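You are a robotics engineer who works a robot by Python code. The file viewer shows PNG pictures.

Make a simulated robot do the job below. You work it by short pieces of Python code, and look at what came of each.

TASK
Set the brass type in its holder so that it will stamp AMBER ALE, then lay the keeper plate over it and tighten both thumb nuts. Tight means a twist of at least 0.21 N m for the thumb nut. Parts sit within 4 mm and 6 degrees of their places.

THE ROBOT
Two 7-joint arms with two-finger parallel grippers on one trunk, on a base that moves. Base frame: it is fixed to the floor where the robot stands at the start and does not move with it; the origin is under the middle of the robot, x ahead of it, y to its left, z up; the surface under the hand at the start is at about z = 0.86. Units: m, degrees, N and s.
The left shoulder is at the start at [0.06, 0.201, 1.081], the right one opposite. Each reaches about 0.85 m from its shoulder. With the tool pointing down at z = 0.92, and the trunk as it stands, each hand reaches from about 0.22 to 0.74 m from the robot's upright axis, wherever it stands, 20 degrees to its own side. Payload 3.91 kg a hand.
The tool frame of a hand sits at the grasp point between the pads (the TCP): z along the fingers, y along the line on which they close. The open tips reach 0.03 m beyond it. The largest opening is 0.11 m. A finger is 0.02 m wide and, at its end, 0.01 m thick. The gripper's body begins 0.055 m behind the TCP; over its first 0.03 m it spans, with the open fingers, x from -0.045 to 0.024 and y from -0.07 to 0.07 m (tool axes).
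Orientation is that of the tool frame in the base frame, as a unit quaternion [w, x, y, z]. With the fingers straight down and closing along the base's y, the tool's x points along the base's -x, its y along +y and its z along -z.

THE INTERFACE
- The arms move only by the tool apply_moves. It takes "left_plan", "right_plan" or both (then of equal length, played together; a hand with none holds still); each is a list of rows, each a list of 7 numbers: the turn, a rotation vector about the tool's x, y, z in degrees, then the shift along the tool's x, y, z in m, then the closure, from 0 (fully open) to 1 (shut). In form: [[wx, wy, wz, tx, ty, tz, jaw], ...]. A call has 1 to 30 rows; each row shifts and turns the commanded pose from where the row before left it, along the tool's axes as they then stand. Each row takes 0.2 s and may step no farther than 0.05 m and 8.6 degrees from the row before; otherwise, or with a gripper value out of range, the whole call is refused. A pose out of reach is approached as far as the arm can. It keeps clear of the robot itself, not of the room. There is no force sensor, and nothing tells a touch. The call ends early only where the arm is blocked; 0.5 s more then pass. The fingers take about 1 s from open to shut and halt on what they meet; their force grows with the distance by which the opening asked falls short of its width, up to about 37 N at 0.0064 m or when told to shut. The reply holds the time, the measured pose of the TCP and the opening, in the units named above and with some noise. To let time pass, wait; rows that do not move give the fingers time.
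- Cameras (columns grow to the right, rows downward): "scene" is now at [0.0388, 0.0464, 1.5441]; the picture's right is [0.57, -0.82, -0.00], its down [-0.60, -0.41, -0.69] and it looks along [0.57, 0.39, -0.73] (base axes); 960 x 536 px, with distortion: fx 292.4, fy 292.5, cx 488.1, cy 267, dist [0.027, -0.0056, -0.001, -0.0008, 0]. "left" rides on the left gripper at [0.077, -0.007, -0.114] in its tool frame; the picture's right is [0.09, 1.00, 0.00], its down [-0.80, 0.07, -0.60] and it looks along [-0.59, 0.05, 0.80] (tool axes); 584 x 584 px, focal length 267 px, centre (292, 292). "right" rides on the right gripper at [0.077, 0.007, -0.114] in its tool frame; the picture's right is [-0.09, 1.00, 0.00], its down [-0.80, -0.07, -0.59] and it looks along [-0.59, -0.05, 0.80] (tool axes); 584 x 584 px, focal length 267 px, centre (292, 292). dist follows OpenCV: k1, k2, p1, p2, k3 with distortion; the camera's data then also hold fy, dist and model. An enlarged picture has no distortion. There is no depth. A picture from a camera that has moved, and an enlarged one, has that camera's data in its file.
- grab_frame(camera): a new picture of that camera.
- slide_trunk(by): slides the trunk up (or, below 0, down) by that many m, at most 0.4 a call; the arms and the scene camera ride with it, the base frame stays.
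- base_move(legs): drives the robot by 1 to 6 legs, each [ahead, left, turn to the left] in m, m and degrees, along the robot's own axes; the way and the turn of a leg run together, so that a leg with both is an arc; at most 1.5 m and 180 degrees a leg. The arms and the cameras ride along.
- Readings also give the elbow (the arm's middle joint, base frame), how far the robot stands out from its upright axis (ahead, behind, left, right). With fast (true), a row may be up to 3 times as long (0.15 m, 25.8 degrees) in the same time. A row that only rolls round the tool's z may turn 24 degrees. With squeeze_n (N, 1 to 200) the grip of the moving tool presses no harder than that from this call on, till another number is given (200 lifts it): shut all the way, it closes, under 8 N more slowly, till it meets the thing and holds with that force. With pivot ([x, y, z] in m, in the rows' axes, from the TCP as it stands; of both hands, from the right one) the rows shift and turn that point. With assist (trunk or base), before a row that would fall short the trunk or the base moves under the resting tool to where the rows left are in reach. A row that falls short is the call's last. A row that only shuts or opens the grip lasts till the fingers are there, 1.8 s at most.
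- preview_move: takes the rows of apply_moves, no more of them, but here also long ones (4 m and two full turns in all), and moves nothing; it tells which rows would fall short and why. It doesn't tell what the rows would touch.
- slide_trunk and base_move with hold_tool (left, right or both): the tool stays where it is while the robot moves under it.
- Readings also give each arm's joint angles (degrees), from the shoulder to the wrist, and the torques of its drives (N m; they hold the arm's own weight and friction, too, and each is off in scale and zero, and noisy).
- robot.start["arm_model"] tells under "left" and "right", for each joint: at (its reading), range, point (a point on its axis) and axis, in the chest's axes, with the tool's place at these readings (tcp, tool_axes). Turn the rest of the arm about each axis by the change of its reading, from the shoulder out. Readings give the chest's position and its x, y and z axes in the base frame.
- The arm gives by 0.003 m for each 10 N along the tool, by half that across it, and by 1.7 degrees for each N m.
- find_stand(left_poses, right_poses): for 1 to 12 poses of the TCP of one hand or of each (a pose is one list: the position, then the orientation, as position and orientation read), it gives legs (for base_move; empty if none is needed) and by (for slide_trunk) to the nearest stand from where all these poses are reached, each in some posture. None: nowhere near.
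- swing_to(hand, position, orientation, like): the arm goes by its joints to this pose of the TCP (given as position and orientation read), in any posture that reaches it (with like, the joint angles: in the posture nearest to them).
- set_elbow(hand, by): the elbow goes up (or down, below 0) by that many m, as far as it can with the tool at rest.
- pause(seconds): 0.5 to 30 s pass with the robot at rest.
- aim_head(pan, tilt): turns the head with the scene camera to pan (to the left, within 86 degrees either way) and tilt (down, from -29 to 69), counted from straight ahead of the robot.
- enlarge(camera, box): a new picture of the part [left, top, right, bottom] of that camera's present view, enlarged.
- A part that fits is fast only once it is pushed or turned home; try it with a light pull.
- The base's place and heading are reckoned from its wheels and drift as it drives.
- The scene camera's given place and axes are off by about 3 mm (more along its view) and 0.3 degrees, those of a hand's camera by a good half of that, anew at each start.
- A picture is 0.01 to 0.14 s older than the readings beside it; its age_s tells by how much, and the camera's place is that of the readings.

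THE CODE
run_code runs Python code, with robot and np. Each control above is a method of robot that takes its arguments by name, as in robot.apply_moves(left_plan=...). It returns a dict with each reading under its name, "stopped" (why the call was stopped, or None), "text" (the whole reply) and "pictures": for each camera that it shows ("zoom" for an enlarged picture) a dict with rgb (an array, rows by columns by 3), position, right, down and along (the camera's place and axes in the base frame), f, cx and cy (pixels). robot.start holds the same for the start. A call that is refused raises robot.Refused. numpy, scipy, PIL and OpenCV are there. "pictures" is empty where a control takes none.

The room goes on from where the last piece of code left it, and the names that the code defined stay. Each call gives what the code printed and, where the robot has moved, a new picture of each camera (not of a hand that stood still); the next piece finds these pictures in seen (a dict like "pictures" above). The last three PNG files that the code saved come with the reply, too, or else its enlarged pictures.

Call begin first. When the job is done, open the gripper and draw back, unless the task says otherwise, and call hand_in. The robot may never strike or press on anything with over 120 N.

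Request:
begin()

```text
The code runs in /workdir/runs/start0.
time_s: 0.0
left_position: [0.4415, 0.3452, 1.1257]
left_orientation: [-0.001, 0.0, 1.0, -0.001]
left_gripper_width: 0.1099
left_joint angles: [6.4, 12.7, -1.0, 85.4, -20.0, 79.8, -4.2]
left_joint torques: [-3.05, -9.22, 1.8, -6.73, -0.03, 0.13, 0.02]
left_elbow: [0.1334, 0.3244, 1.3855]
right_position: [0.4456, -0.0066, 1.1293]
right_orientation: [-0.001, 0.0, 1.0, 0.0]
right_gripper_width: 0.1099
right_joint angles: [-31.3, 32.0, 5.9, 79.6, -19.3, 81.3, 41.7]
right_joint torques: [-3.76, -17.47, 3.0, -5.03, 0.05, 0.05, 0.03]
right_elbow: [0.2158, -0.2144, 1.3803]
trunk travel left (down, up): [-0.525, 0.065]
robot x, y, heading: [-0.0001, 0.0025, 0.2]
stands out: [0.498, 0.287, 0.415, 0.296]
chest position: [0.002, 0.0004, 1.0803]
chest axes: [[1.0, 0.0, -0.0018], [0.0, 1.0, -0.0008], [0.0018, 0.0008, 1.0]]
head pan, tilt: [34.4, 46.6]
at 0 s; pictures: scene, right, left
```

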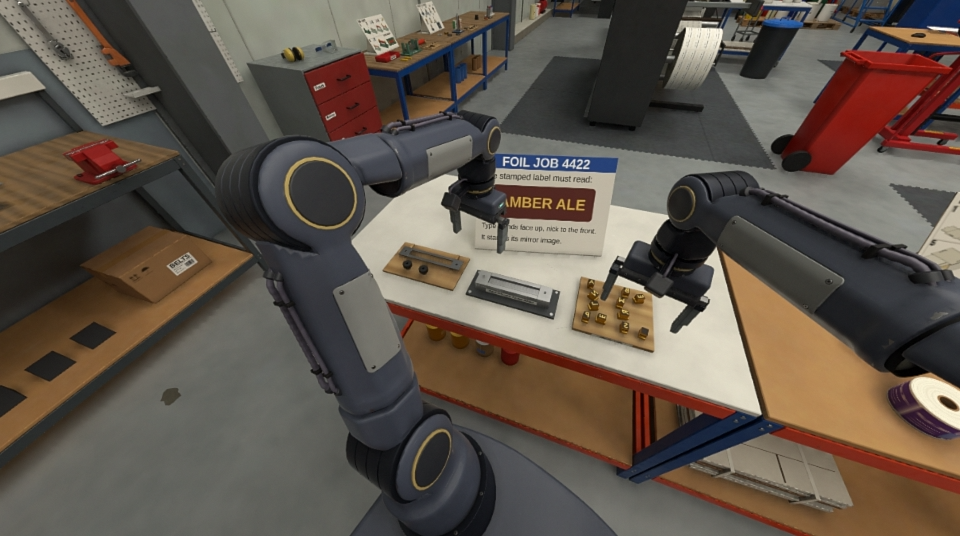

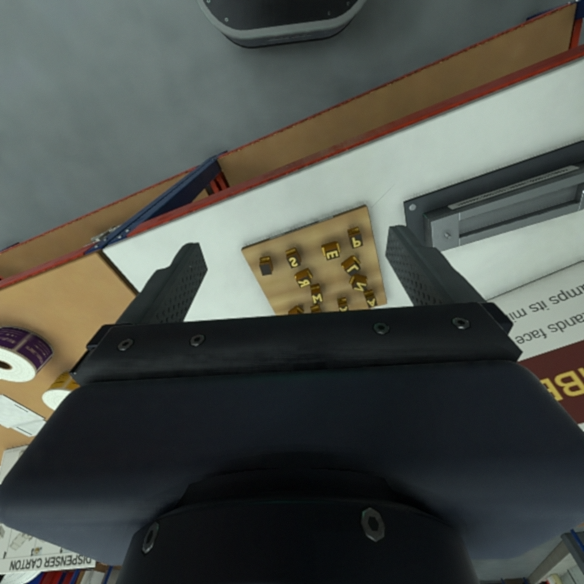

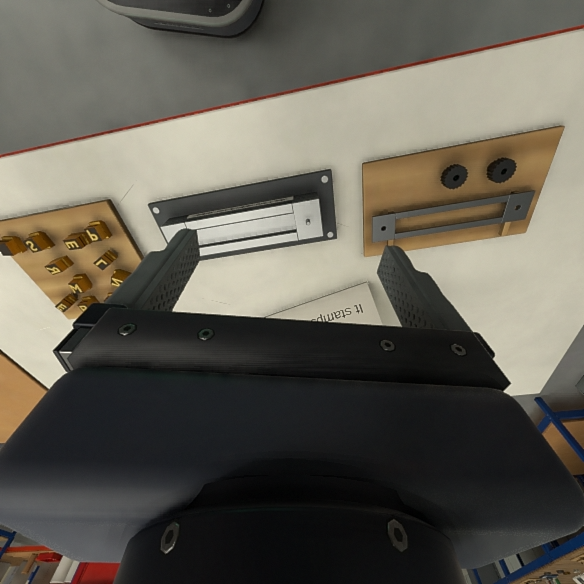

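```python
import json
print(robot.start.keys())
print(json.dumps(robot.start['arm_model'],default=lambda o: np.array(o).tolist()))
from PIL import Image
for i,b in enumerate([[460,140,640,270],[370,220,570,330],[560,265,670,360]]):
    r=robot.enlarge(camera='scene',box=b)
    Image.fromarray(r['pictures']['zoom']['rgb']).save(f'z{i}.png')
print({k:v for k,v in r['pictures']['zoom'].items() if k!='rgb'}, r['pictures']['zoom']['rgb'].shape)
```

```text
dict_keys(['stopped', 'text', 'time_s', 'left_position', 'left_orientation', 'left_gripper_width', 'left_joint angles', 'left_joint torques', 'left_elbow', 'right_position', 'right_orientation', 'right_gripper_width', 'right_joint angles', 'right_joint torques', 'right_elbow', 'trunk travel left (down, up)', 'robot x, y, heading', 'stands out', 'chest position', 'chest axes', 'head pan, tilt', 'pictures', 'arm_model'])
{"left": {"at": [6.39, 12.72, -1.01, 85.39, -19.98, 79.81, -4.16], "range": [[-129.0, 129.0], [-84.0, 118.0], [-147.0, 147.0], [2.0, 152.0], [-164.0, 164.0], [-115.0, 115.0], [-172.0, 172.0]], "point": [[0.0584, 0.1455, -0.1507], [0.0581, 0.2006, 0.0005], [0.0801, 0.2368, 0.0926], [0.1315, 0.3212, 0.3076], [0.2296, 0.3283, 0.2902], [0.438, 0.3435, 0.2532], [0.4381, 0.3436, 0.1831]], "axis": [[-0.0016, 0.3422, 0.9396], [-0.1106, 0.9338, -0.3403], [-0.2173, -0.3568, -0.9086], [-0.1277, 0.9332, -0.3359], [-0.9821, -0.0716, 0.1745], [-0.0726, 0.9974, 0.0006], [-0.0025, -0.0008, 1.0]], "slides": [false, false, false, false, false, false, false], "tcp": [0.4385, 0.3437, 0.0481], "tool_axes": [[-1.0, 0.0, -0.0025], [0.0, 1.0, 0.0008], [0.0025, 0.0008, -1.0]]}, "right": {"at": [-31.3, 32.05, 5.88, 79.64, -19.34, 81.32, 41.74], "range": [[-129.0, 129.0], [-84.0, 118.0], [-147.0, 147.0], [2.0, 152.0], [-164.0, 164.0],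 [-115.0, 115.0], [-172.0, 172.0]], "point": [[0.0584, -0.1469, -0.151], [0.0581, -0.2022, 0.0002], [0.1039, -0.2055, 0.0906], [0.2108, -0.2132, 0.3015], [0.2845, -0.1474, 0.2867], [0.4411, -0.0078, 0.2552], [0.4413, -0.0077, 0.1852]], "axis": [[0.0016, 0.3436, -0.9391], [-0.5201, 0.8024, 0.2927], [0.4518, -0.0323, 0.8915], [-0.5917, 0.7371, 0.3266], [0.738, 0.6582, -0.1485], [-0.6657, 0.7462, -0.0009], [0.0024, 0.0009, -1.0]], "slides": [false, false, false, false, false, false, false], "tcp": [0.4416, -0.0076, 0.0502], "tool_axes": [[-1.0, 0.0, -0.0024], [0.0, 1.0, 0.0009], [0.0024, 0.0009, -1.0]]}}
{'position': array([0.0388, 0.0464, 1.5441]), 'right': array([ 5.652e-01, -8.249e-01, -4.000e-04]), 'down': array([-0.6002, -0.4109, -0.6863]), 'along': array([ 0.566 ,  0.3881, -0.7274]), 'f': 1659.6, 'cx': -235.8, 'cy': 11.2, 'age_s': 0.04} (538, 960, 3)
at 0 s; pictures: z0.png, z1.png, z2.png
```

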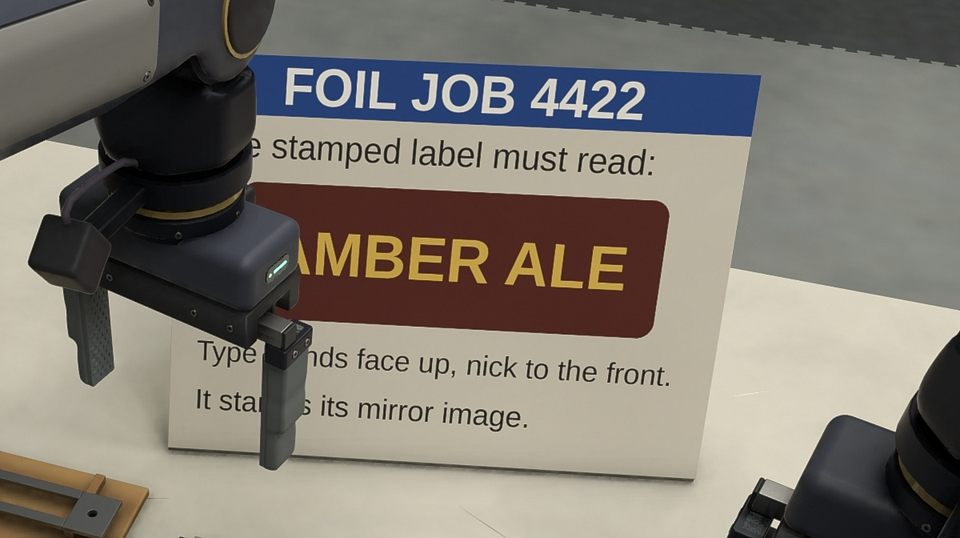

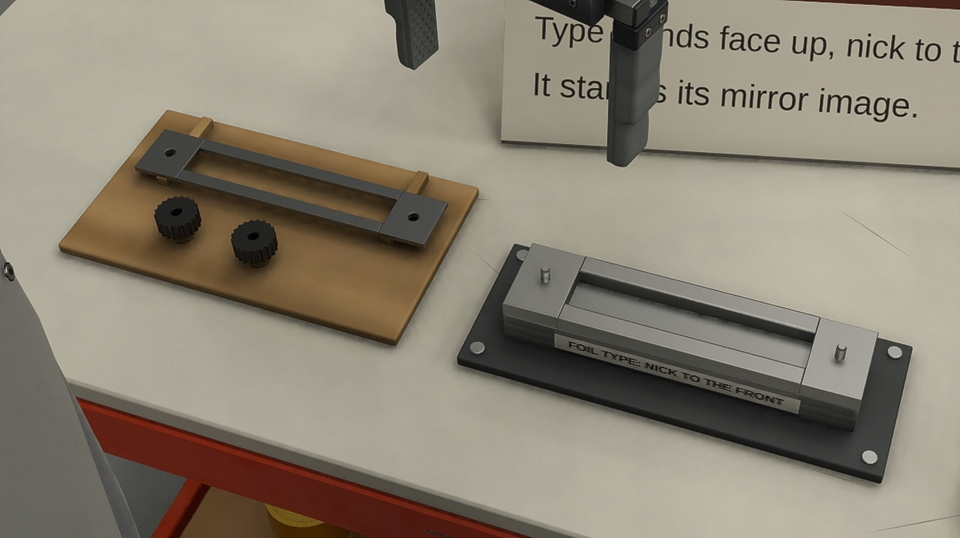

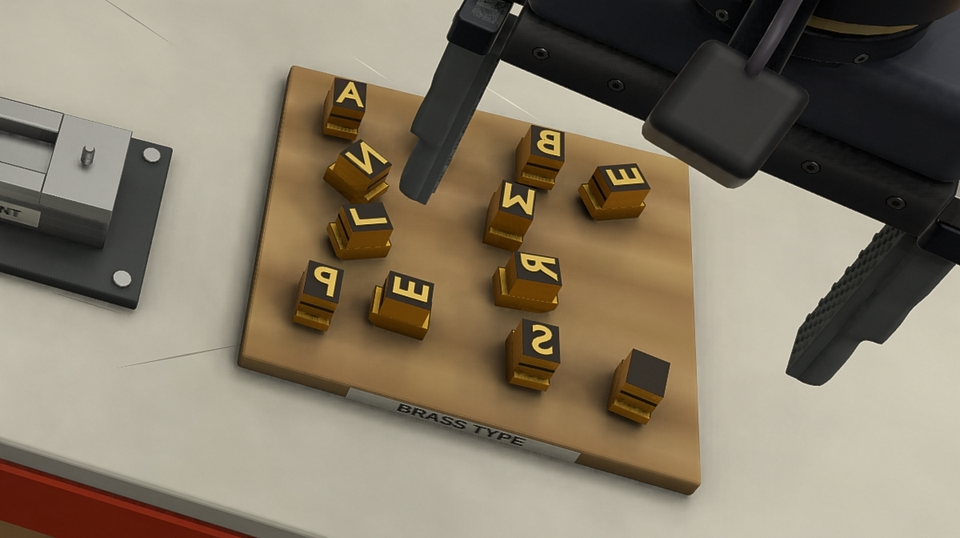

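```python
import cv2, time
from scipy.spatial.transform import Rotation as Rot
np.set_printoptions(precision=4,suppress=True,linewidth=150)
S={'r':robot.start}
def q2R(q): return Rot.from_quat([q[1],q[2],q[3],q[0]]).as_matrix()
def R2q(R):
    q=Rot.from_matrix(R).as_quat(); return [float(q[3]),float(q[0]),float(q[1]),float(q[2])]
def ray(p,u,v):
    if 'dist' in p and p['dist'] is not None:
        K=np.array([[p['f'],0,p['cx']],[0,p.get('fy',p['f']),p['cy']],[0,0,1.]])
        x,y=cv2.undistortPoints(np.array([[[u,v]]],float),K,np.array(p['dist'],float))[0,0]
    else:
        x=(u-p['cx'])/p['f']; y=(v-p['cy'])/p['f']
    d=x*np.array(p['right'])+y*np.array(p['down'])+np.array(p['along'])
    return np.array(p['position']),d/np.linalg.norm(d)
def onz(p,u,v,z):
    o,d=ray(p,u,v); return o+d*(z-o[2])/d[2]
def proj(p,X):
    X=np.asarray(X,float); d=X-np.array(p['position'])
    x=d@np.array(p['right']);y=d@np.array(p['down']);z=d@np.array(p['along'])
    return np.stack([p['cx']+p['f']*x/z,p['cy']+p['f']*y/z],-1)
def tri(obs):
    A=np.zeros((3,3));b=np.zeros(3);L=[]
    for p,u,v in obs:
        o,d=ray(p,u,v);M=np.eye(3)-np.outer(d,d);A+=M;b+=M@o;L.append((o,M))
    X=np.linalg.solve(A,b)
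    return X,np.array([np.linalg.norm(M@(X-o)) for o,M in L])
P={}
def zoom(cam,box,name):
    r=robot.enlarge(camera=cam,box=[int(round(x)) for x in box]); p=r['pictures']['zoom']; P[name]=p
    Image.fromarray(p['rgb']).save(name+'.png'); return p
p=zoom('scene',[460,255,570,325],'h0')
p=zoom('left',[140,130,350,300],'h1')
p=zoom('left',[350,100,570,290],'k1')
print(p['rgb'].shape,{k:v for k,v in p.items() if k!='rgb'})
```

```text
(584, 584, 3) {'position': array([0.3665, 0.3362, 1.2417]), 'right': array([-0.0878,  0.9961, -0.0022]), 'down': array([0.801 , 0.0719, 0.5945]), 'along': array([ 0.5923,  0.0504, -0.8041]), 'f': 709.0, 'cx': -154.0, 'cy': 549.5, 'age_s': 0.026}
at 0 s; pictures: h0.png, h1.png, k1.png
```

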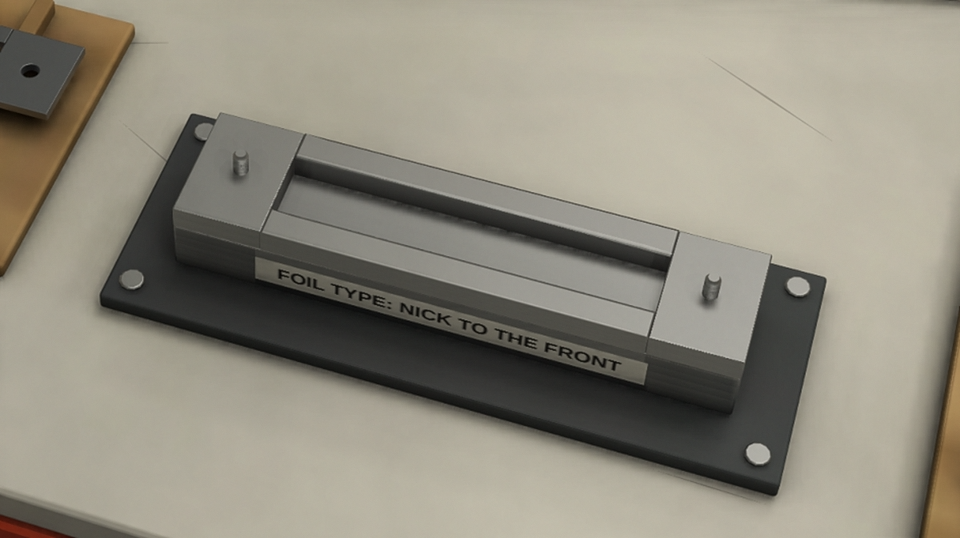

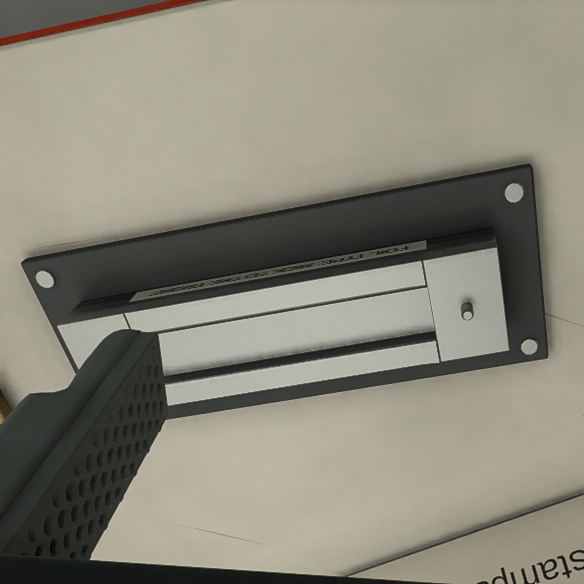

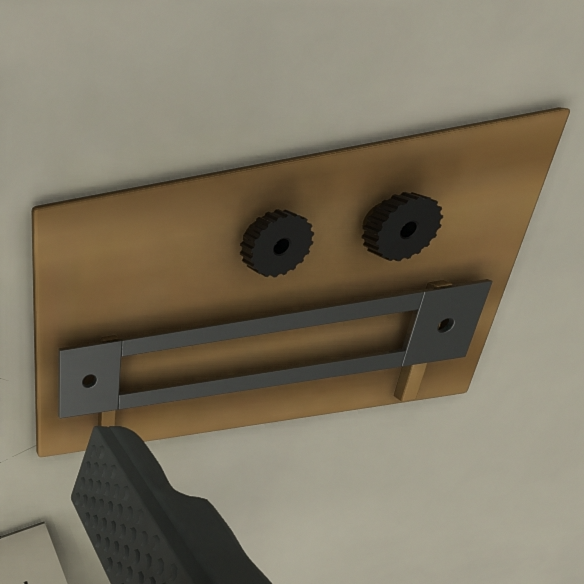

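```python
h0,h1,k1=P['h0'],P['h1'],P['k1']
for n,a,b in [('studL',(240,153),(467,315)),('boltFL',(132,279),(514,192)),('boltBL',(203,131),(529,346)),('boltFR',(758,453),(44,279)),('chFL',(272,209),(428,287)),('blockFL',(174,207),(497,248)),('blockBL',(219,113),(507,351)),('blockFR',(744,361),(57,325))]:
    print(n,*tri([(h0,*a),(h1,*b)]))
for n,a in [('studRtop',(713,277)),('studRbase',(711,297))]:
    for z in (0.89,0.9,0.91): print(n,onz(h0,*a,z))
p=zoom('scene',[380,235,475,295],'k0')
p=zoom('right',[230,195,400,330],'t1')
p=zoom('left',[0,190,150,330],'t2')
```

```text
studL [0.49   0.3679 0.9257] [0.0027 0.0027]
boltFL [0.447  0.3871 0.8814] [0.0032 0.0032]
boltBL [0.5174 0.4049 0.8899] [0.0031 0.0031]
boltFR [0.5096 0.1605 0.8792] [0.0013 0.0013]
chFL [0.4843 0.3499 0.9111] [0.0025 0.0025]
blockFL [0.4635 0.3787 0.913 ] [0.0029 0.0029]
blockBL [0.5082 0.3897 0.9182] [0.0033 0.0033]
blockFR [0.5198 0.1764 0.9096] [0.0009 0.0009]
studRtop [0.562  0.2073 0.89  ]
studRtop [0.554  0.2049 0.9   ]
studRtop [0.546  0.2024 0.91  ]
studRbase [0.5531 0.2037 0.89  ]
studRbase [0.5452 0.2013 0.9   ]
studRbase [0.5374 0.1989 0.91  ]
at 0 s; pictures: k0.png, t1.png, t2.png
```

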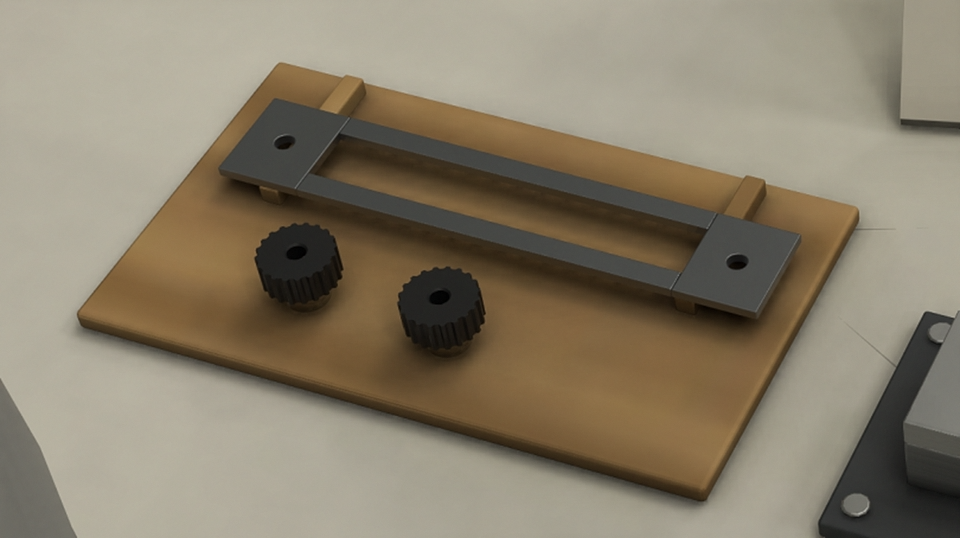

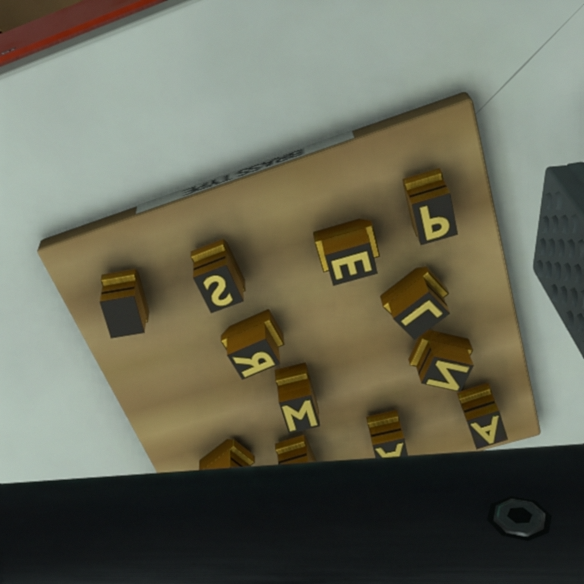

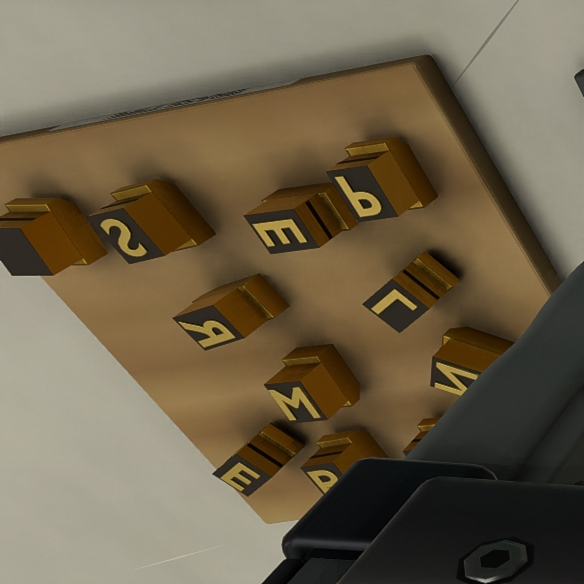

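```python
rs=[robot.pause(seconds=0.5) for i in range(6)]
for r in rs: print(r['left_position'],r['left_orientation'],r['right_position'],r['right_orientation'],r['left_gripper_width'],r['left_joint torques'])
g=robot.grab_frame(camera='left'); print(g.keys()); print({k:v for k,v in g['pictures']['left'].items() if k!='rgb'})
print(r['text'])
```

```text
[0.4419, 0.3456, 1.1258] [-0.001, 0.0, 1.0, -0.002] [0.4457, -0.0063, 1.1292] [-0.001, 0.0, 1.0, -0.001] 0.1099 [-3.23, -9.32, 1.52, -6.65, -0.01, 0.1, -0.04]
[0.4419, 0.3455, 1.1258] [-0.001, 0.0, 1.0, -0.002] [0.4455, -0.0066, 1.129] [-0.001, 0.0, 1.0, -0.001] 0.1099 [-3.8, -9.43, 1.8, -7.03, -0.01, 0.1, 0.03]
[0.4418, 0.3455, 1.1258] [-0.001, 0.0, 1.0, -0.002] [0.4455, -0.0066, 1.129] [-0.001, 0.0, 1.0, -0.001] 0.1099 [-3.19, -9.71, 1.85, -6.89, 0.01, 0.09, -0.02]
[0.4419, 0.3455, 1.1258] [-0.001, 0.0, 1.0, -0.002] [0.4455, -0.0066, 1.129] [-0.001, 0.0, 1.0, -0.001] 0.1099 [-3.11, -9.43, 1.91, -6.51, 0.04, 0.12, 0.01]
[0.4419, 0.3455, 1.1258] [-0.001, 0.0, 1.0, -0.002] [0.4455, -0.0066, 1.129] [-0.001, 0.0, 1.0, -0.001] 0.1099 [-2.96, -9.14, 1.99, -6.86, -0.05, 0.14, 0.03]
[0.4419, 0.3455, 1.1258] [-0.001, 0.0, 1.0, -0.002] [0.4455, -0.0066, 1.129] [-0.001, 0.0, 1.0, -0.001] 0.1099 [-3.05, -9.18, 1.65, -7.08, 0.0, 0.13, 0.0]
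dict_keys(['stopped', 'text', 'taken', 'pictures'])
{'position': array([0.367 , 0.3366, 1.2419]), 'right': array([-0.0878,  0.9961, -0.0028]), 'down': array([0.8016, 0.0723, 0.5936]), 'along': array([ 0.5915,  0.0498, -0.8048]), 'f': 267.1, 'cx': 292.0, 'cy': 292.0, 'age_s': 0.04}
time_s: 3.1
left_position: [0.4419, 0.3455, 1.1258]
left_orientation: [-0.001, 0.0, 1.0, -0.002]
left_gripper_width: 0.1099
left_joint angles: [6.4, 12.8, -1.0, 85.2, -19.9, 79.9, -4.2]
left_joint torques: [-3.05, -9.18, 1.65, -7.08, 0.0, 0.13, 0.0]
left_elbow: [0.1353, 0.3199, 1.3881]
right_position: [0.4455, -0.0066, 1.129]
right_orientation: [-0.001, 0.0, 1.0, -0.001]
right_gripper_width: 0.1099
right_joint angles: [-31.3, 32.1, 5.9, 79.7, -19.3, 81.4, 41.7]
right_joint torques: [-3.79, -17.54, 3.14, -5.1, 0.06, 0.05, 0.02]
right_elbow: [0.2132, -0.2101, 1.3804]
trunk travel left (down, up): [-0.525, 0.065]
robot x, y, heading: [-0.0001, 0.0025, 0.2]
stands out: [0.499, 0.287, 0.416, 0.296]
chest position: [0.002, 0.0004, 1.0803]
chest axes: [[1.0, 0.0, -0.0018], [0.0, 1.0, -0.0008], [0.0018, 0.0008, 1.0]]
head pan, tilt: [34.4, 46.6]
at 3 s; pictures: scene
```

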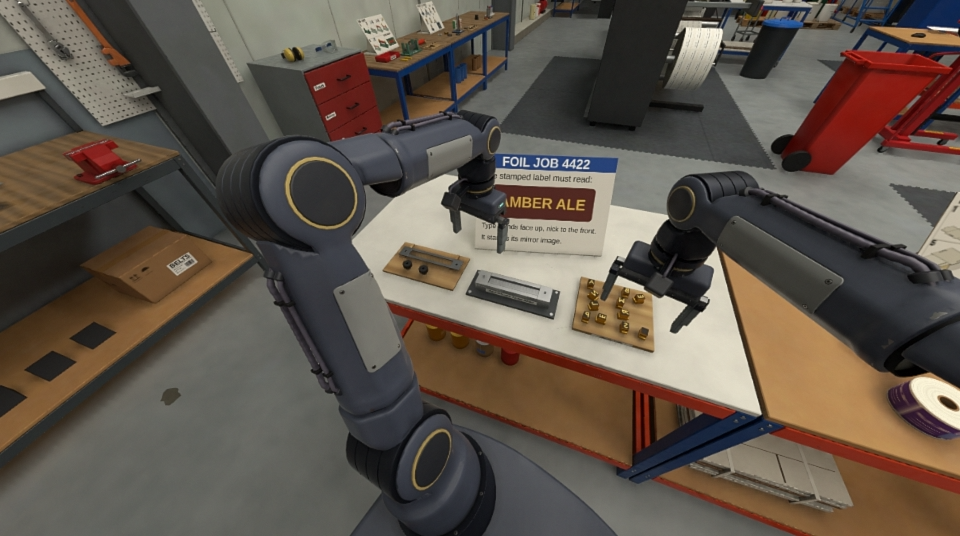

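```python
sc=seen['scene']
th=np.radians(15.5); n_=np.array([np.cos(th),np.sin(th),0]); l_=np.array([-np.sin(th),np.cos(th),0])
def nl(X): return np.array([X@n_,X@l_,X[2]])
for n,uv in [('edge1',(392,303)),('edge2',(757,414)),('cardBL',(474,249)),('cardBR',(602,256)),('trayFL',(573,328)),('trayFR',(654,351)),('trayBL',(581,279)),('keepFL',(384,269)),('keepFR',(452,290)),('keepBR',(471,260)),('keepBL',(405,243))]:
    X=onz(sc,*uv,0.872); print(n,X,nl(X))
for z in (1.0,1.05,1.1,1.15): print(z,nl(onz(sc,617,158,z)))
for n,uv in [('shelf',(420,388)),('shelf',(620,470))]:
    for z in (0.15,0.25,0.35): print(n,z,nl(onz(sc,*uv,z)))
```

```text
edge1 [0.2933 0.5497 0.872 ] [0.4295 0.4514 0.872 ]
edge2 [ 0.5301 -0.306   0.872 ] [ 0.429  -0.4366  0.872 ]
cardBL [0.6035 0.4909 0.872 ] [0.7127 0.3118 0.872 ]
cardBR [0.8123 0.126  0.872 ] [ 0.8165 -0.0957  0.872 ]
trayFL [0.5058 0.0955 0.872 ] [ 0.513  -0.0432  0.872 ]
trayFR [ 0.5578 -0.0944  0.872 ] [ 0.5123 -0.2401  0.872 ]
trayBL [0.6797 0.1439 0.872 ] [ 0.6934 -0.043   0.872 ]
keepFL [0.3707 0.6686 0.872 ] [0.5359 0.5453 0.872 ]
keepFR [0.4251 0.44   0.872 ] [0.5273 0.3104 0.872 ]
keepBR [0.5562 0.4682 0.872 ] [0.6611 0.3025 0.872 ]
keepBL [0.4943 0.7027 0.872 ] [0.6641 0.545  0.872 ]
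1.0 [ 1.249  -0.0851  1.    ]
1.05 [ 1.1388 -0.0741  1.05  ]
1.1 [ 1.0286 -0.0632  1.1   ]
1.15 [ 0.9184 -0.0522  1.15  ]
shelf 0.15 [0.4512 0.5102 0.15  ]
shelf 0.25 [0.4224 0.4761 0.25  ]
shelf 0.35 [0.3936 0.442  0.35  ]
shelf 0.15 [ 0.4244 -0.3849  0.15  ]
shelf 0.25 [ 0.3975 -0.3548  0.25  ]
shelf 0.35 [ 0.3706 -0.3248  0.35  ]
at 3 s; pictures: none, as the robot has not moved
```

```python
r=robot.base_move(legs=[[0,0,15.3],[0.05,0.06,0]]); print(r['text']); S['r']=r
```

```text
time_s: 5.3
left_position: [0.373, 0.5178, 1.1259]
left_orientation: [-0.001, -0.129, 0.992, 0.0]
left_gripper_width: 0.1099
left_joint angles: [6.4, 12.8, -1.0, 85.3, -19.9, 79.9, -4.2]
left_joint torques: [-3.08, -9.79, 1.59, -6.27, 0.04, 0.14, -0.02]
left_elbow: [0.0817, 0.4166, 1.3868]
right_position: [0.4658, 0.1803, 1.1283]
right_orientation: [-0.001, -0.129, 0.992, -0.002]
right_gripper_width: 0.1099
right_joint angles: [-31.3, 32.2, 5.9, 79.5, -19.3, 81.4, 41.7]
right_joint torques: [-4.0, -18.67, 3.02, -4.82, 0.01, 0.11, 0.08]
right_elbow: [0.2928, -0.078, 1.3823]
trunk travel left (down, up): [-0.525, 0.065]
robot x, y, heading: [0.0331, 0.0706, 14.9]
stands out: [0.5, 0.287, 0.416, 0.296]
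chest position: [0.0345, 0.0723, 1.0806]
chest axes: [[0.9667, 0.256, -0.0022], [-0.256, 0.9667, -0.0012], [0.0018, 0.0017, 1.0]]
head pan, tilt: [34.4, 46.6]
at 5 s; pictures: scene, right, left
```

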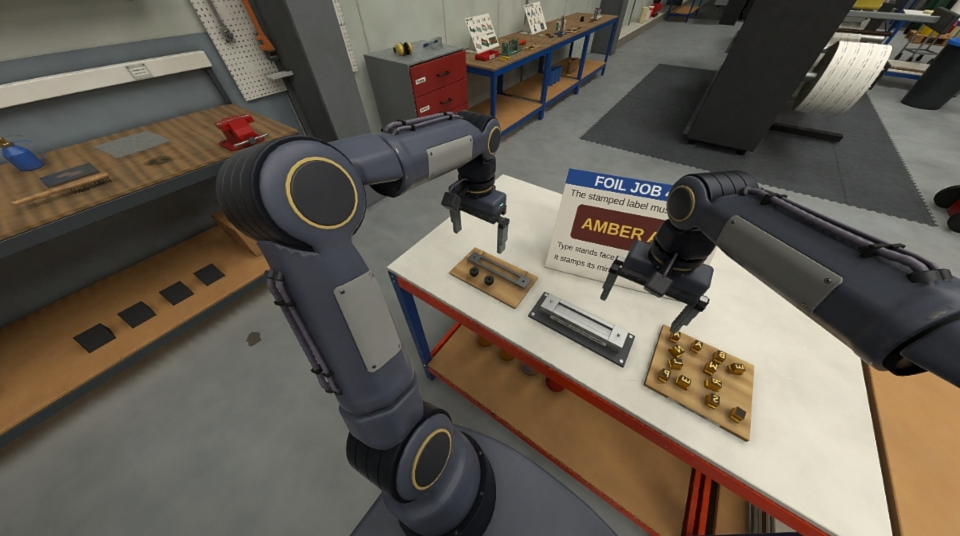

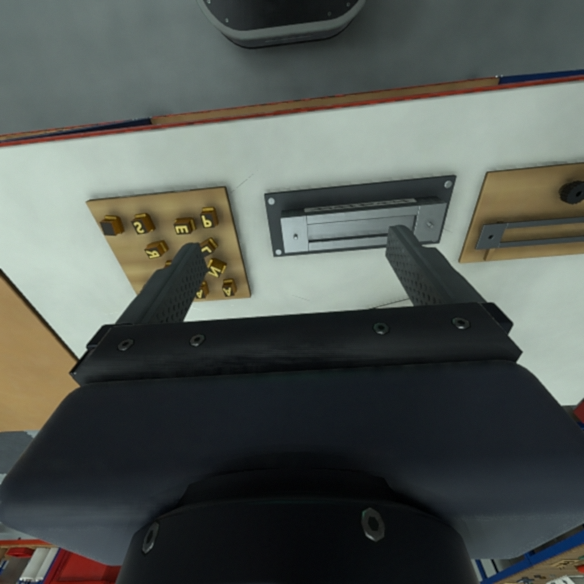

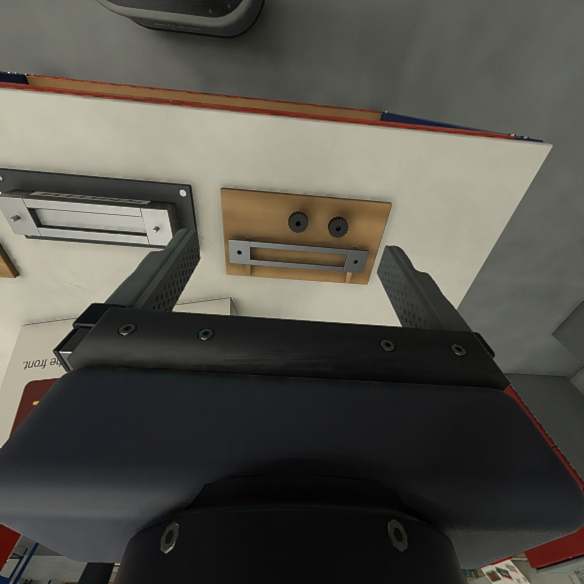

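```python
RW=Rot.from_euler('z',15.5,degrees=True).as_matrix()  # W->base
R0=np.diag([-1.,1,-1])
def Rz(a): return Rot.from_euler('z',a,degrees=True).as_matrix()
def Ry(a): return Rot.from_euler('y',a,degrees=True).as_matrix()
def Rx(a): return Rot.from_euler('x',a,degrees=True).as_matrix()
def Rd(yaw,pitch=0,roll=0): return Rz(yaw)@R0@Ry(pitch)@Rx(roll)
JAW={'left':0.,'right':0.}
def pose(h,r=None):
    r=r or S['r']; return RW.T@np.array(r[h+'_position']),RW.T@q2R(r[h+'_orientation'])
def yawof(R): return np.degrees(np.arctan2(-R[0,1],R[1,1]))
def st(h,r=None):
    r=r or S['r']; p,R=pose(h,r)
    print(h,p,'yaw %.2f'%yawof(R),'zax',R[:,2],'w',r[h+'_gripper_width'],'J',r[h+'_joint angles'],'stop',r['stopped'])
def toW(p):
    q=dict(p)
    for k in ('position','right','down','along'): q[k]=RW.T@np.array(p[k])
    return q
def mkrows(p0,R0_,p1,R1,jaw,step=0.03,ang=7.5,nmin=1):
    rv=Rot.from_matrix(R0_.T@R1).as_rotvec(); d=np.asarray(p1)-p0
    n=max(nmin,int(np.ceil(np.linalg.norm(d)/step-1e-9)),int(np.ceil(np.degrees(np.linalg.norm(rv))/ang-1e-9)))
    rows=[];R=R0_.copy();dR=Rot.from_rotvec(rv/n).as_matrix()
    for i in range(n):
        rows.append([*map(float,np.degrees(rv/n)),*map(float,R.T@d/n),float(jaw)]);R=R@dR
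    return rows
def play(h,rows,**kw):
    for i in range(0,len(rows),30):
        r=robot.apply_moves(**{h+'_plan':rows[i:i+30]},**kw);S['r']=r
        if r['stopped']: print('STOPPED',r['stopped']); break
    return r
def go(h,p=None,R=None,step=0.03,ang=7.5,fix=0,**kw):
    p0,Rc=pose(h)
    if p is None:p=p0
    if R is None:R=Rc
    r=play(h,mkrows(p0,Rc,np.array(p,float),R,JAW[h],step,ang),**kw)
    for k in range(fix):
        if r['stopped']: break
        p0,Rc=pose(h)
        if np.linalg.norm(p0-p)<0.00015 and np.degrees(Rot.from_matrix(Rc.T@R).magnitude())<0.2: break
        r=play(h,mkrows(p0,Rc,np.array(p,float),R,JAW[h],step,ang)+[[0,0,0,0,0,0,JAW[h]]],**kw)
    return r
def rel(h,d,step=0.01,**kw):
    p0,Rc=pose(h); return play(h,mkrows(p0,Rc,p0+np.array(d,float),Rc,JAW[h],step),**kw)
def jaw(h,w=None,c=None,**kw):
    JAW[h]=float(c if c is not None else 1-w/0.11)
    return play(h,[[0,0,0,0,0,0,JAW[h]]],**kw)
def prev(h,p,R):
    p0,Rc=pose(h); r=robot.preview_move(**{h+'_plan':mkrows(p0,Rc,np.array(p,float),R,JAW[h],0.045,8.4)[:30]}); print(r['text']); return r
def zoom(cam,box,name,save=True):
    r=robot.enlarge(camera=cam,box=[int(round(x)) for x in box]); p=toW(r['pictures']['zoom']); P[name]=p
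    p['cam']=cam
    if cam!='scene': p['tool']=pose(cam)
    if save: Image.fromarray(p['rgb']).save(name+'.png')
    return p
def grab(cam,name=None,save=False):
    p=toW(robot.grab_frame(camera=cam)['pictures'][cam]); p['cam']=cam
    if cam!='scene': p['tool']=pose(cam)
    if name: P[name]=p
    if save: Image.fromarray(p['rgb']).save(name+'.png')
    return p
def zat(cam,X,half,name,save=True):
    g=grab(cam); u,v=proj(g,X); H,W=g['rgb'].shape[:2]
    hw=half*W/H
    u=min(max(u,hw),W-hw); v=min(max(v,half),H-half)
    return zoom(cam,[u-hw,v-half,u+hw,v+half],name,save)
st('left');st('right')
S['r']=robot.aim_head(pan=0,tilt=55)
go('right',[0.63,-0.14,1.02],Rd(0),fix=1); st('right')
zat('right',[0.60,-0.14,0.9],130,'ta')
```

```text
left [0.4978 0.3993 1.1259] yaw -0.68 zax [-0.002   0.0003 -1.    ] w 0.1099 J [6.4, 12.8, -1.0, 85.3, -19.9, 79.9, -4.2] stop None
right [0.497  0.0493 1.1283] yaw -0.68 zax [-0.0025 -0.0037 -1.    ] w 0.1099 J [-31.3, 32.2, 5.9, 79.5, -19.3, 81.4, 41.7] stop None
right [ 0.6299 -0.141   1.0211] yaw -0.10 zax [ 0.0031  0.0077 -1.    ] w 0.1099 J [-5.9, 42.9, 0.4, 68.4, -20.9, 71.8, 12.8] stop None
at 10 s; pictures: scene, right, ta.png
```

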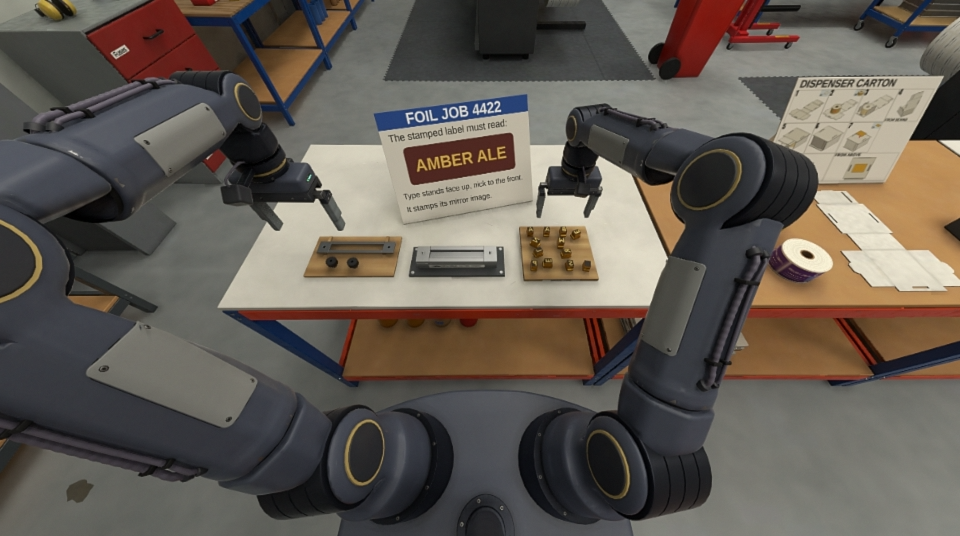

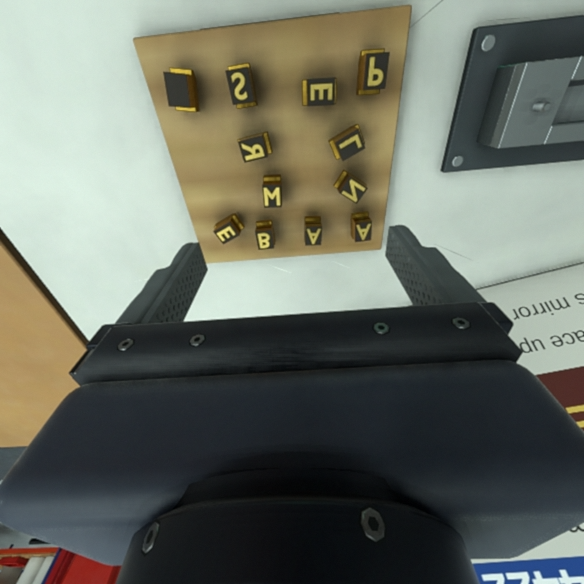

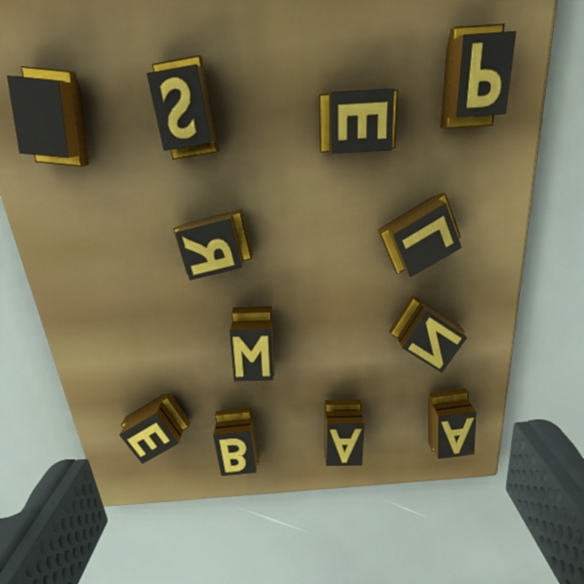

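```python
S['r']=robot.pause(seconds=0.5); st('right')
go('right',[0.60,0.13,1.02],Rd(0)); st('right')
S['r']=robot.pause(seconds=0.5); st('right')
S['r']=robot.pause(seconds=1.0); st('right')
g=grab('right','hg')
zat('right',[0.571,0.20,0.91],70,'ha'); zat('right',[0.571,0.06,0.91],70,'hb')
```

```text
right [ 0.6298 -0.141   1.0211] yaw -0.10 zax [ 0.0028  0.0057 -1.    ] w 0.1099 J [-5.9, 42.9, 0.4, 68.4, -20.9, 71.9, 12.8] stop None
right [0.5998 0.1333 1.0152] yaw 0.13 zax [ 0.0005  0.004  -1.    ] w 0.1099 J [-31.8, 60.3, 2.0, 54.5, -18.9, 77.0, 38.2] stop None
right [0.6    0.1335 1.0156] yaw 0.37 zax [ 0.  0. -1.] w 0.1099 J [-31.8, 60.4, 2.0, 54.3, -18.9, 77.1, 38.1] stop None
right [0.6001 0.1334 1.0157] yaw 0.37 zax [ 0.  0. -1.] w 0.1099 J [-31.7, 60.3, 2.0, 54.4, -18.9, 77.1, 38.1] stop None
at 15 s; pictures: scene, right, ha.png, hb.png
```

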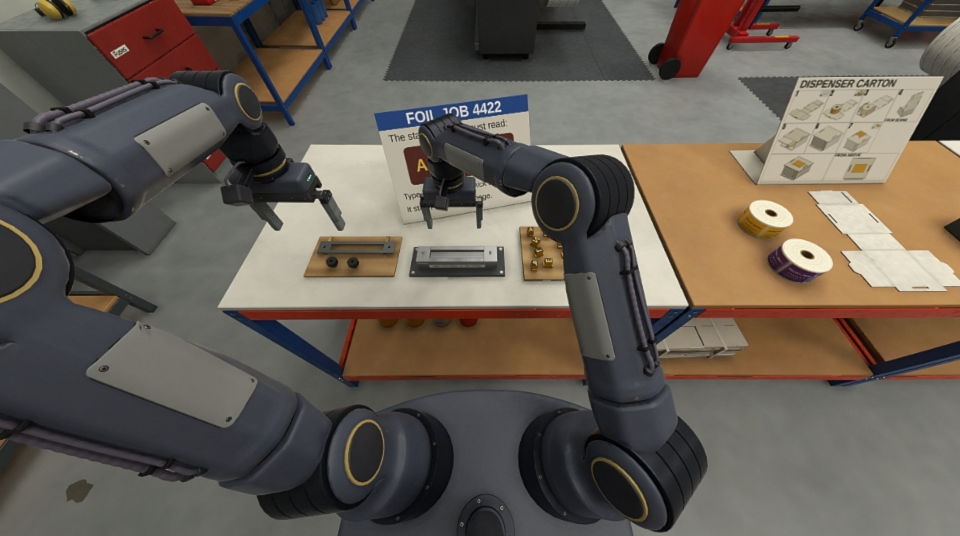

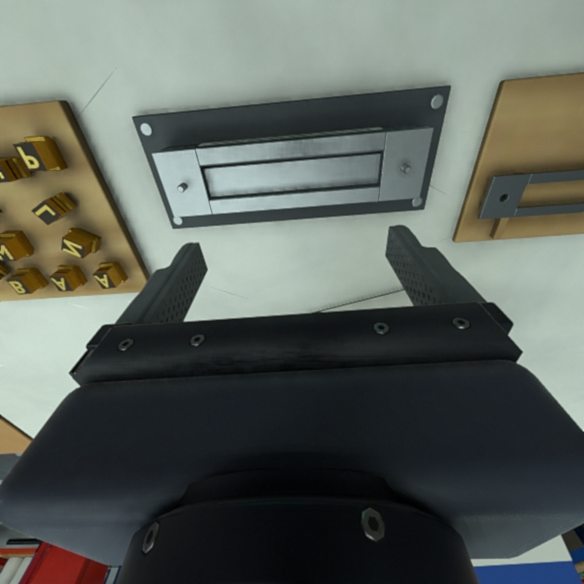

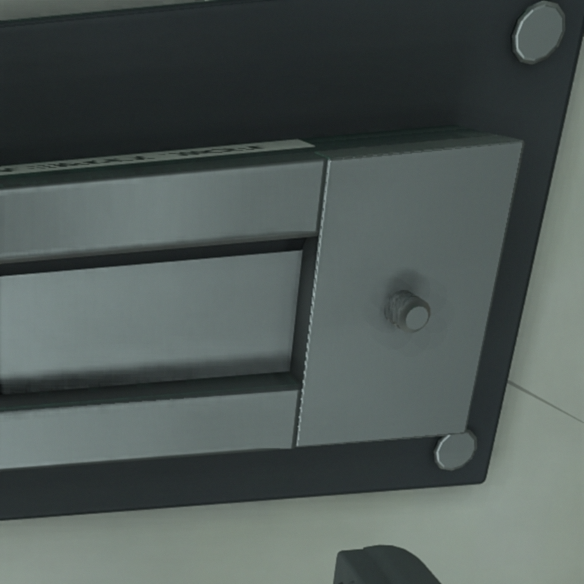

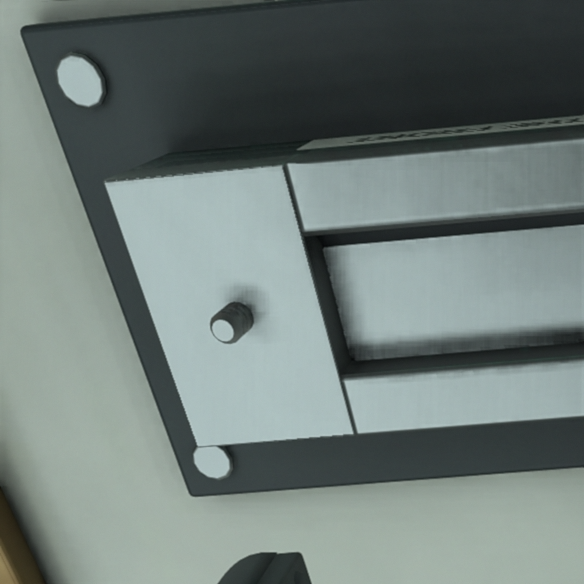

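```python
print(robot.preview_move(right_plan=[[0,0,0,0,0,0,0]]))
CMD={h:list(pose(h)) for h in ('left','right')}
def play(h,rows,**kw):
    for i in range(0,len(rows),30):
        ch=rows[i:i+30]
        r=robot.apply_moves(**{h+'_plan':ch},**kw);S['r']=r
        p,R=CMD[h]
        for w in ch:
            p=p+R@np.array(w[3:6]); R=R@Rot.from_rotvec(np.radians(w[:3])).as_matrix()
        CMD[h]=[p,R]
        if r['stopped']:
            print('STOPPED',r['stopped']); CMD[h]=list(pose(h)); break
    return r
def err(h):
    p,R=pose(h); return (p-CMD[h][0])*1000,np.degrees(Rot.from_matrix(R@CMD[h][1].T).as_rotvec())
def go(h,p=None,R=None,step=0.03,ang=7.5,hold=1,**kw):
    p0,Rc=CMD[h]
    if p is None:p=p0
    if R is None:R=Rc
    return play(h,mkrows(p0,Rc,np.array(p,float),R,JAW[h],step,ang)+[[0,0,0,0,0,0,JAW[h]]]*hold,**kw)
def rel(h,d,step=0.01,**kw): return go(h,CMD[h][0]+np.array(d,float),step=step,**kw)
def settle(t=0.5): S['r']=robot.pause(seconds=t); return S['r']
def st(h):
    r=S['r']; p,R=pose(h); e=err(h)
    print(h,p,'yaw %.2f'%yawof(R),'err mm',e[0].round(1),'deg',e[1].round(2),'w',r[h+'_gripper_width'],'J',r[h+'_joint angles'],'stop',r['stopped'])
def prev(h,p,R):
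    p0,Rc=CMD[h]; r=robot.preview_move(**{h+'_plan':mkrows(p0,Rc,np.array(p,float),R,JAW[h],0.1,20)}); print(r['text']); return r
g=P['hg']
B0=np.array([onz(g,*uv,0.88) for uv in [(146,129),(437,101),(177,220),(417,202)]]);print(B0)
CAL={'right':[],'left':[]}
def calshot(h,tag):
    settle(0.6); g=grab(h); st(h)
    for i,b in enumerate(B0):
        u,v=proj(g,b)
        if 15<u<569 and 15<v<300 and (b-g['position'])@g['along']>0:
            p=zat(h,b,49,f'{tag}_{i}',save=False); CAL[h].append((i,p))
calshot('right','c0')
for k,(p,R) in enumerate([([0.62,0.13,1.06],Rd(0)),([0.59,0.13,1.04],Rd(45)),([0.571,0.16,1.05],Rd(90)),([0.571,0.06,1.02],Rd(90)),([0.59,0.13,1.04],Rd(-45)),([0.571,0.10,1.05],Rd(-90))]):
    r=go('right',p,R); calshot('right',f'c{k+1}')
    if r['stopped']: break
def sheet(ims,name,n=6,s=200):
    rows=(len(ims)+n-1)//n; M=np.zeros((rows*s,n*s,3),np.uint8)
    for k,im in enumerate(ims): M[k//n*s:k//n*s+s,k%n*s:k%n*s+s]=cv2.resize(im,(s,s),interpolation=cv2.INTER_AREA)
    Image.fromarray(M).save(name+'.png')
sheet([p['rgb'] for i,p in CAL['right']],'sheet')
```

```text
{'stopped': None, 'text': 'every row is in reach', 'every row is in reach': '', 'pictures': {}}
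[[0.5358 0.0199 0.88  ]
 [0.5363 0.2486 0.88  ]
 [0.6118 0.0191 0.88  ]
 [0.6134 0.2483 0.88  ]]
right [0.6001 0.1334 1.0157] yaw 0.37 err mm [0. 0. 0.] deg [0. 0. 0.] w 0.1099 J [-31.8, 60.4, 2.0, 54.4, -18.9, 77.1, 38.1] stop None
right [0.6201 0.1281 1.0601] yaw -0.21 err mm [ 0.1 -1.9  0.1] deg [ 0.03  0.23 -0.21] w 0.1099 J [-31.9, 62.1, 2.0, 42.6, -18.4, 86.8, 35.4] stop None
right [0.5879 0.1281 1.0419] yaw 44.66 err mm [-2.1 -1.9  1.9] deg [-0.25  0.05 -0.34] w 0.1099 J [-28.6, 57.6, 11.5, 55.9, -26.4, 80.7, -2.1] stop None
right [0.5689 0.1577 1.053 ] yaw 89.61 err mm [-2.1 -2.3  3. ] deg [-0.25 -0.05 -0.39] w 0.1099 J [-28.8, 58.7, 19.6, 55.3, -32.0, 83.5, -40.8] stop None
right [0.571  0.0581 1.0218] yaw 89.94 err mm [-0.  -1.9  1.8] deg [-0.25 -0.05 -0.06] w 0.1099 J [-17.6, 49.1, 18.5, 72.9, -32.6, 73.8, -46.2] stop None
right [0.5896 0.1265 1.0438] yaw -44.80 err mm [-0.4 -3.5  3.8] deg [-0.3   0.17  0.21] w 0.1099 J [-37.2, 57.1, -7.9, 55.7, -10.6, 78.7, 79.6] stop None
right [0.5691 0.0957 1.0536] yaw -90.13 err mm [-1.9 -4.3  3.6] deg [ 0.    0.   -0.13] w 0.1099 J [-42.0, 51.0, -18.3, 65.4, -3.5, 75.0, 119.6] stop None
at 31 s; pictures: scene, right, sheet.png
```

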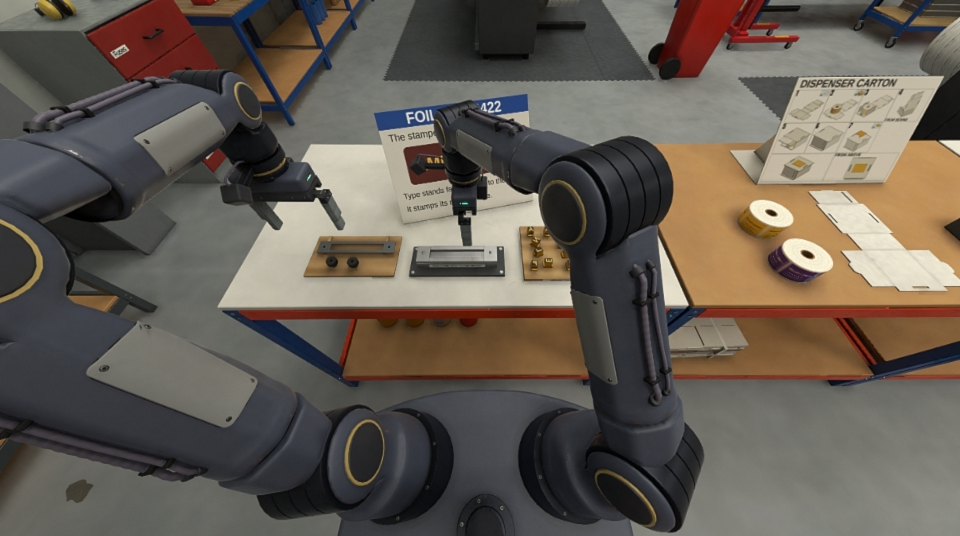

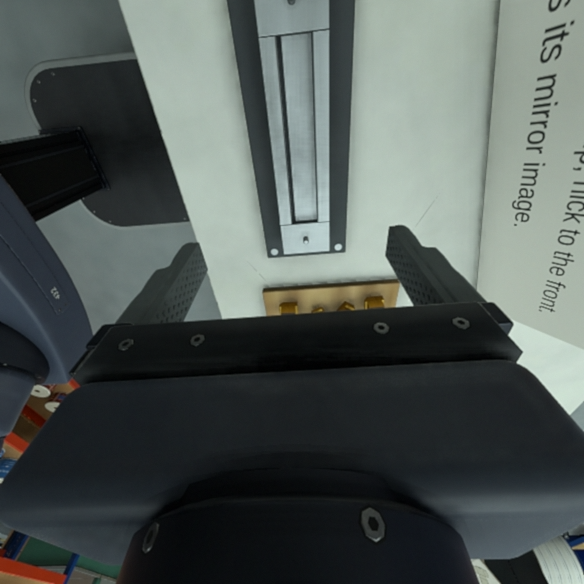

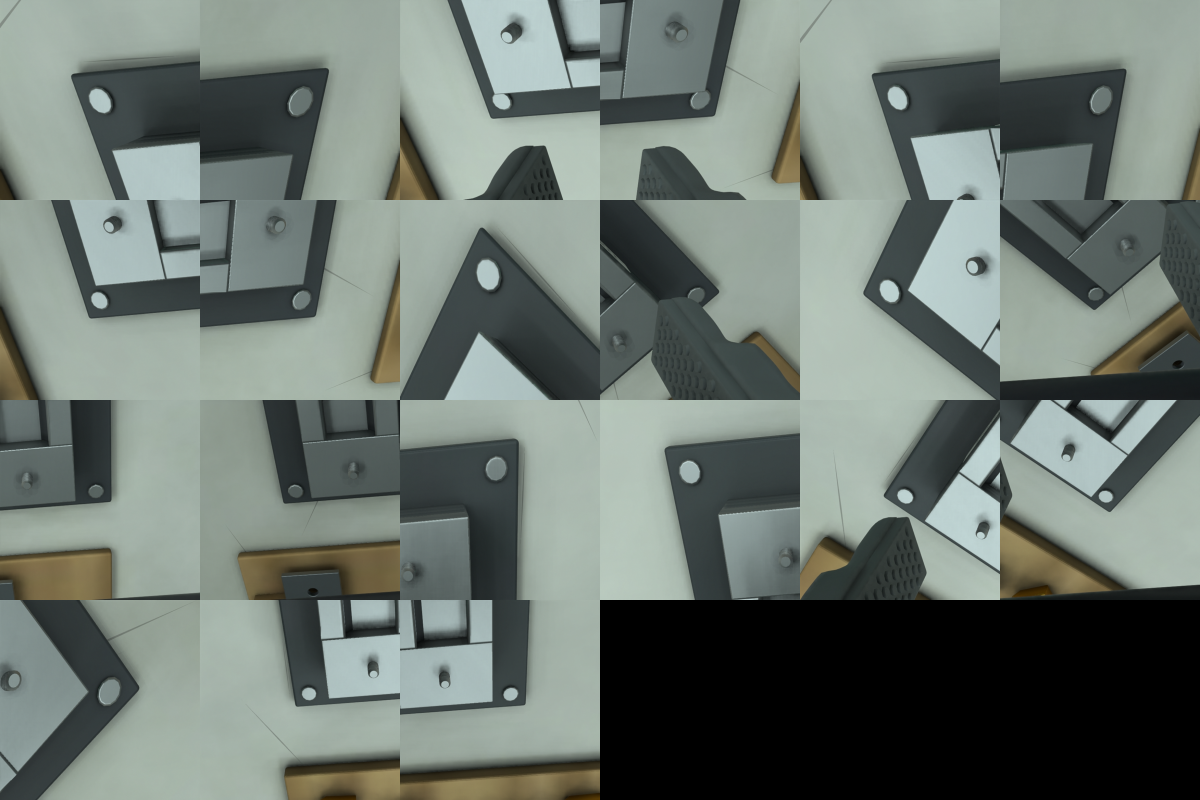

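```python
from scipy.optimize import least_squares
def blob(p,X):
    u,v=proj(p,X); G=cv2.GaussianBlur(p['rgb'].astype(np.float32).mean(2),(0,0),1.0)
    u0,v0=int(u),int(v); win=G[max(0,v0-90):v0+90,max(0,u0-90):u0+90]
    dark=np.percentile(win,15); best=None
    ins=np.percentile(G[max(0,v0-14):v0+14,max(0,u0-14):u0+14],70)
    m=(G>(dark+ins)/2).astype(np.uint8)
    m=cv2.morphologyEx(m,cv2.MORPH_CLOSE,np.ones((3,3)))
    cs,_=cv2.findContours(m,cv2.RETR_LIST,cv2.CHAIN_APPROX_NONE)
    for c in cs:
        A=cv2.contourArea(c)
        if 600<A<9000:
            e=cv2.fitEllipse(c); q=A/(np.pi*e[1][0]*e[1][1]/4); d=np.hypot(e[0][0]-u,e[0][1]-v)
            if q>0.975 and d<70 and (best is None or d<best[0]): best=(d,e)
    return best and best[1]
def camfix(p,x):
    R=np.stack([p['right'],p['down'],p['along']],1); q=dict(p)
    q['position']=p['position']+R@x[:3]; R2=R@Rot.from_rotvec(x[3:6]).as_matrix()
    q['right'],q['down'],q['along']=R2.T
    return q
def detect(h):
    obs=[];ims=[]
    for i,p in CAL[h]:
        e=blob(p,B0[i]); im=p['rgb'].copy()
        if e: obs.append((i,p,np.array(e[0])+0.5)); cv2.ellipse(im,e,(255,0,0),1)
        u,v=proj(p,B0[i]).astype(int); u=np.clip(u,75,509); v=np.clip(v,75,509); ims.append(im[v-75:v+75,u-75:u+75])
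    sheet(ims,'sheet'); return obs
obsR=detect('right'); print(len(obsR))
def res(x,obs):
    B=x[6:].reshape(4,3); out=[]
    for i,p,uv in obs:
        q=camfix(p,x[:6]); out+=list((proj(q,B[i])-uv)/p['f']*np.linalg.norm(B[i]-p['position'])*1000/0.2)
    return np.r_[out,x[:3]/0.002,x[3:6]/np.radians(0.25)]
s=least_squares(res,np.r_[np.zeros(6),B0.ravel()],args=(obsR,),loss='soft_l1')
print(s.x[:3]*1000,np.degrees(s.x[3:6])); print(s.x[6:].reshape(4,3)); print((s.fun[:-6]*0.2).reshape(-1,2).round(2))
print(np.sqrt(np.diag(np.linalg.inv(s.jac.T@s.jac)))*1000)
```

```text
13
[-0.0588 -1.7193 -2.346 ] [-1.0429 -0.1167  0.0865]
[[0.5376 0.0156 0.8733]
 [0.539  0.251  0.8745]
 [0.6175 0.0128 0.8702]
 [0.6186 0.2523 0.8712]]
[[-0.29 -0.71]
 [ 0.01 -0.44]
 [ 0.82  0.06]
 [-0.13  0.11]
 [ 0.03 -0.15]
 [ 0.07 -0.21]
 [-0.29  0.21]
 [-0.17 -0.51]
 [-0.09  0.25]
 [ 0.19  0.14]
 [ 0.11  0.2 ]
 [-0.1  -0.1 ]
 [ 0.49  0.53]]
[0.9908 2.1984 2.9354 3.5867 3.7709 3.2713 0.6289 1.6206 4.559  0.5138 1.3177 4.5582 0.5971 0.6122 3.7637 0.7297 0.9742 4.1749]
at 31 s; pictures: sheet.png
```

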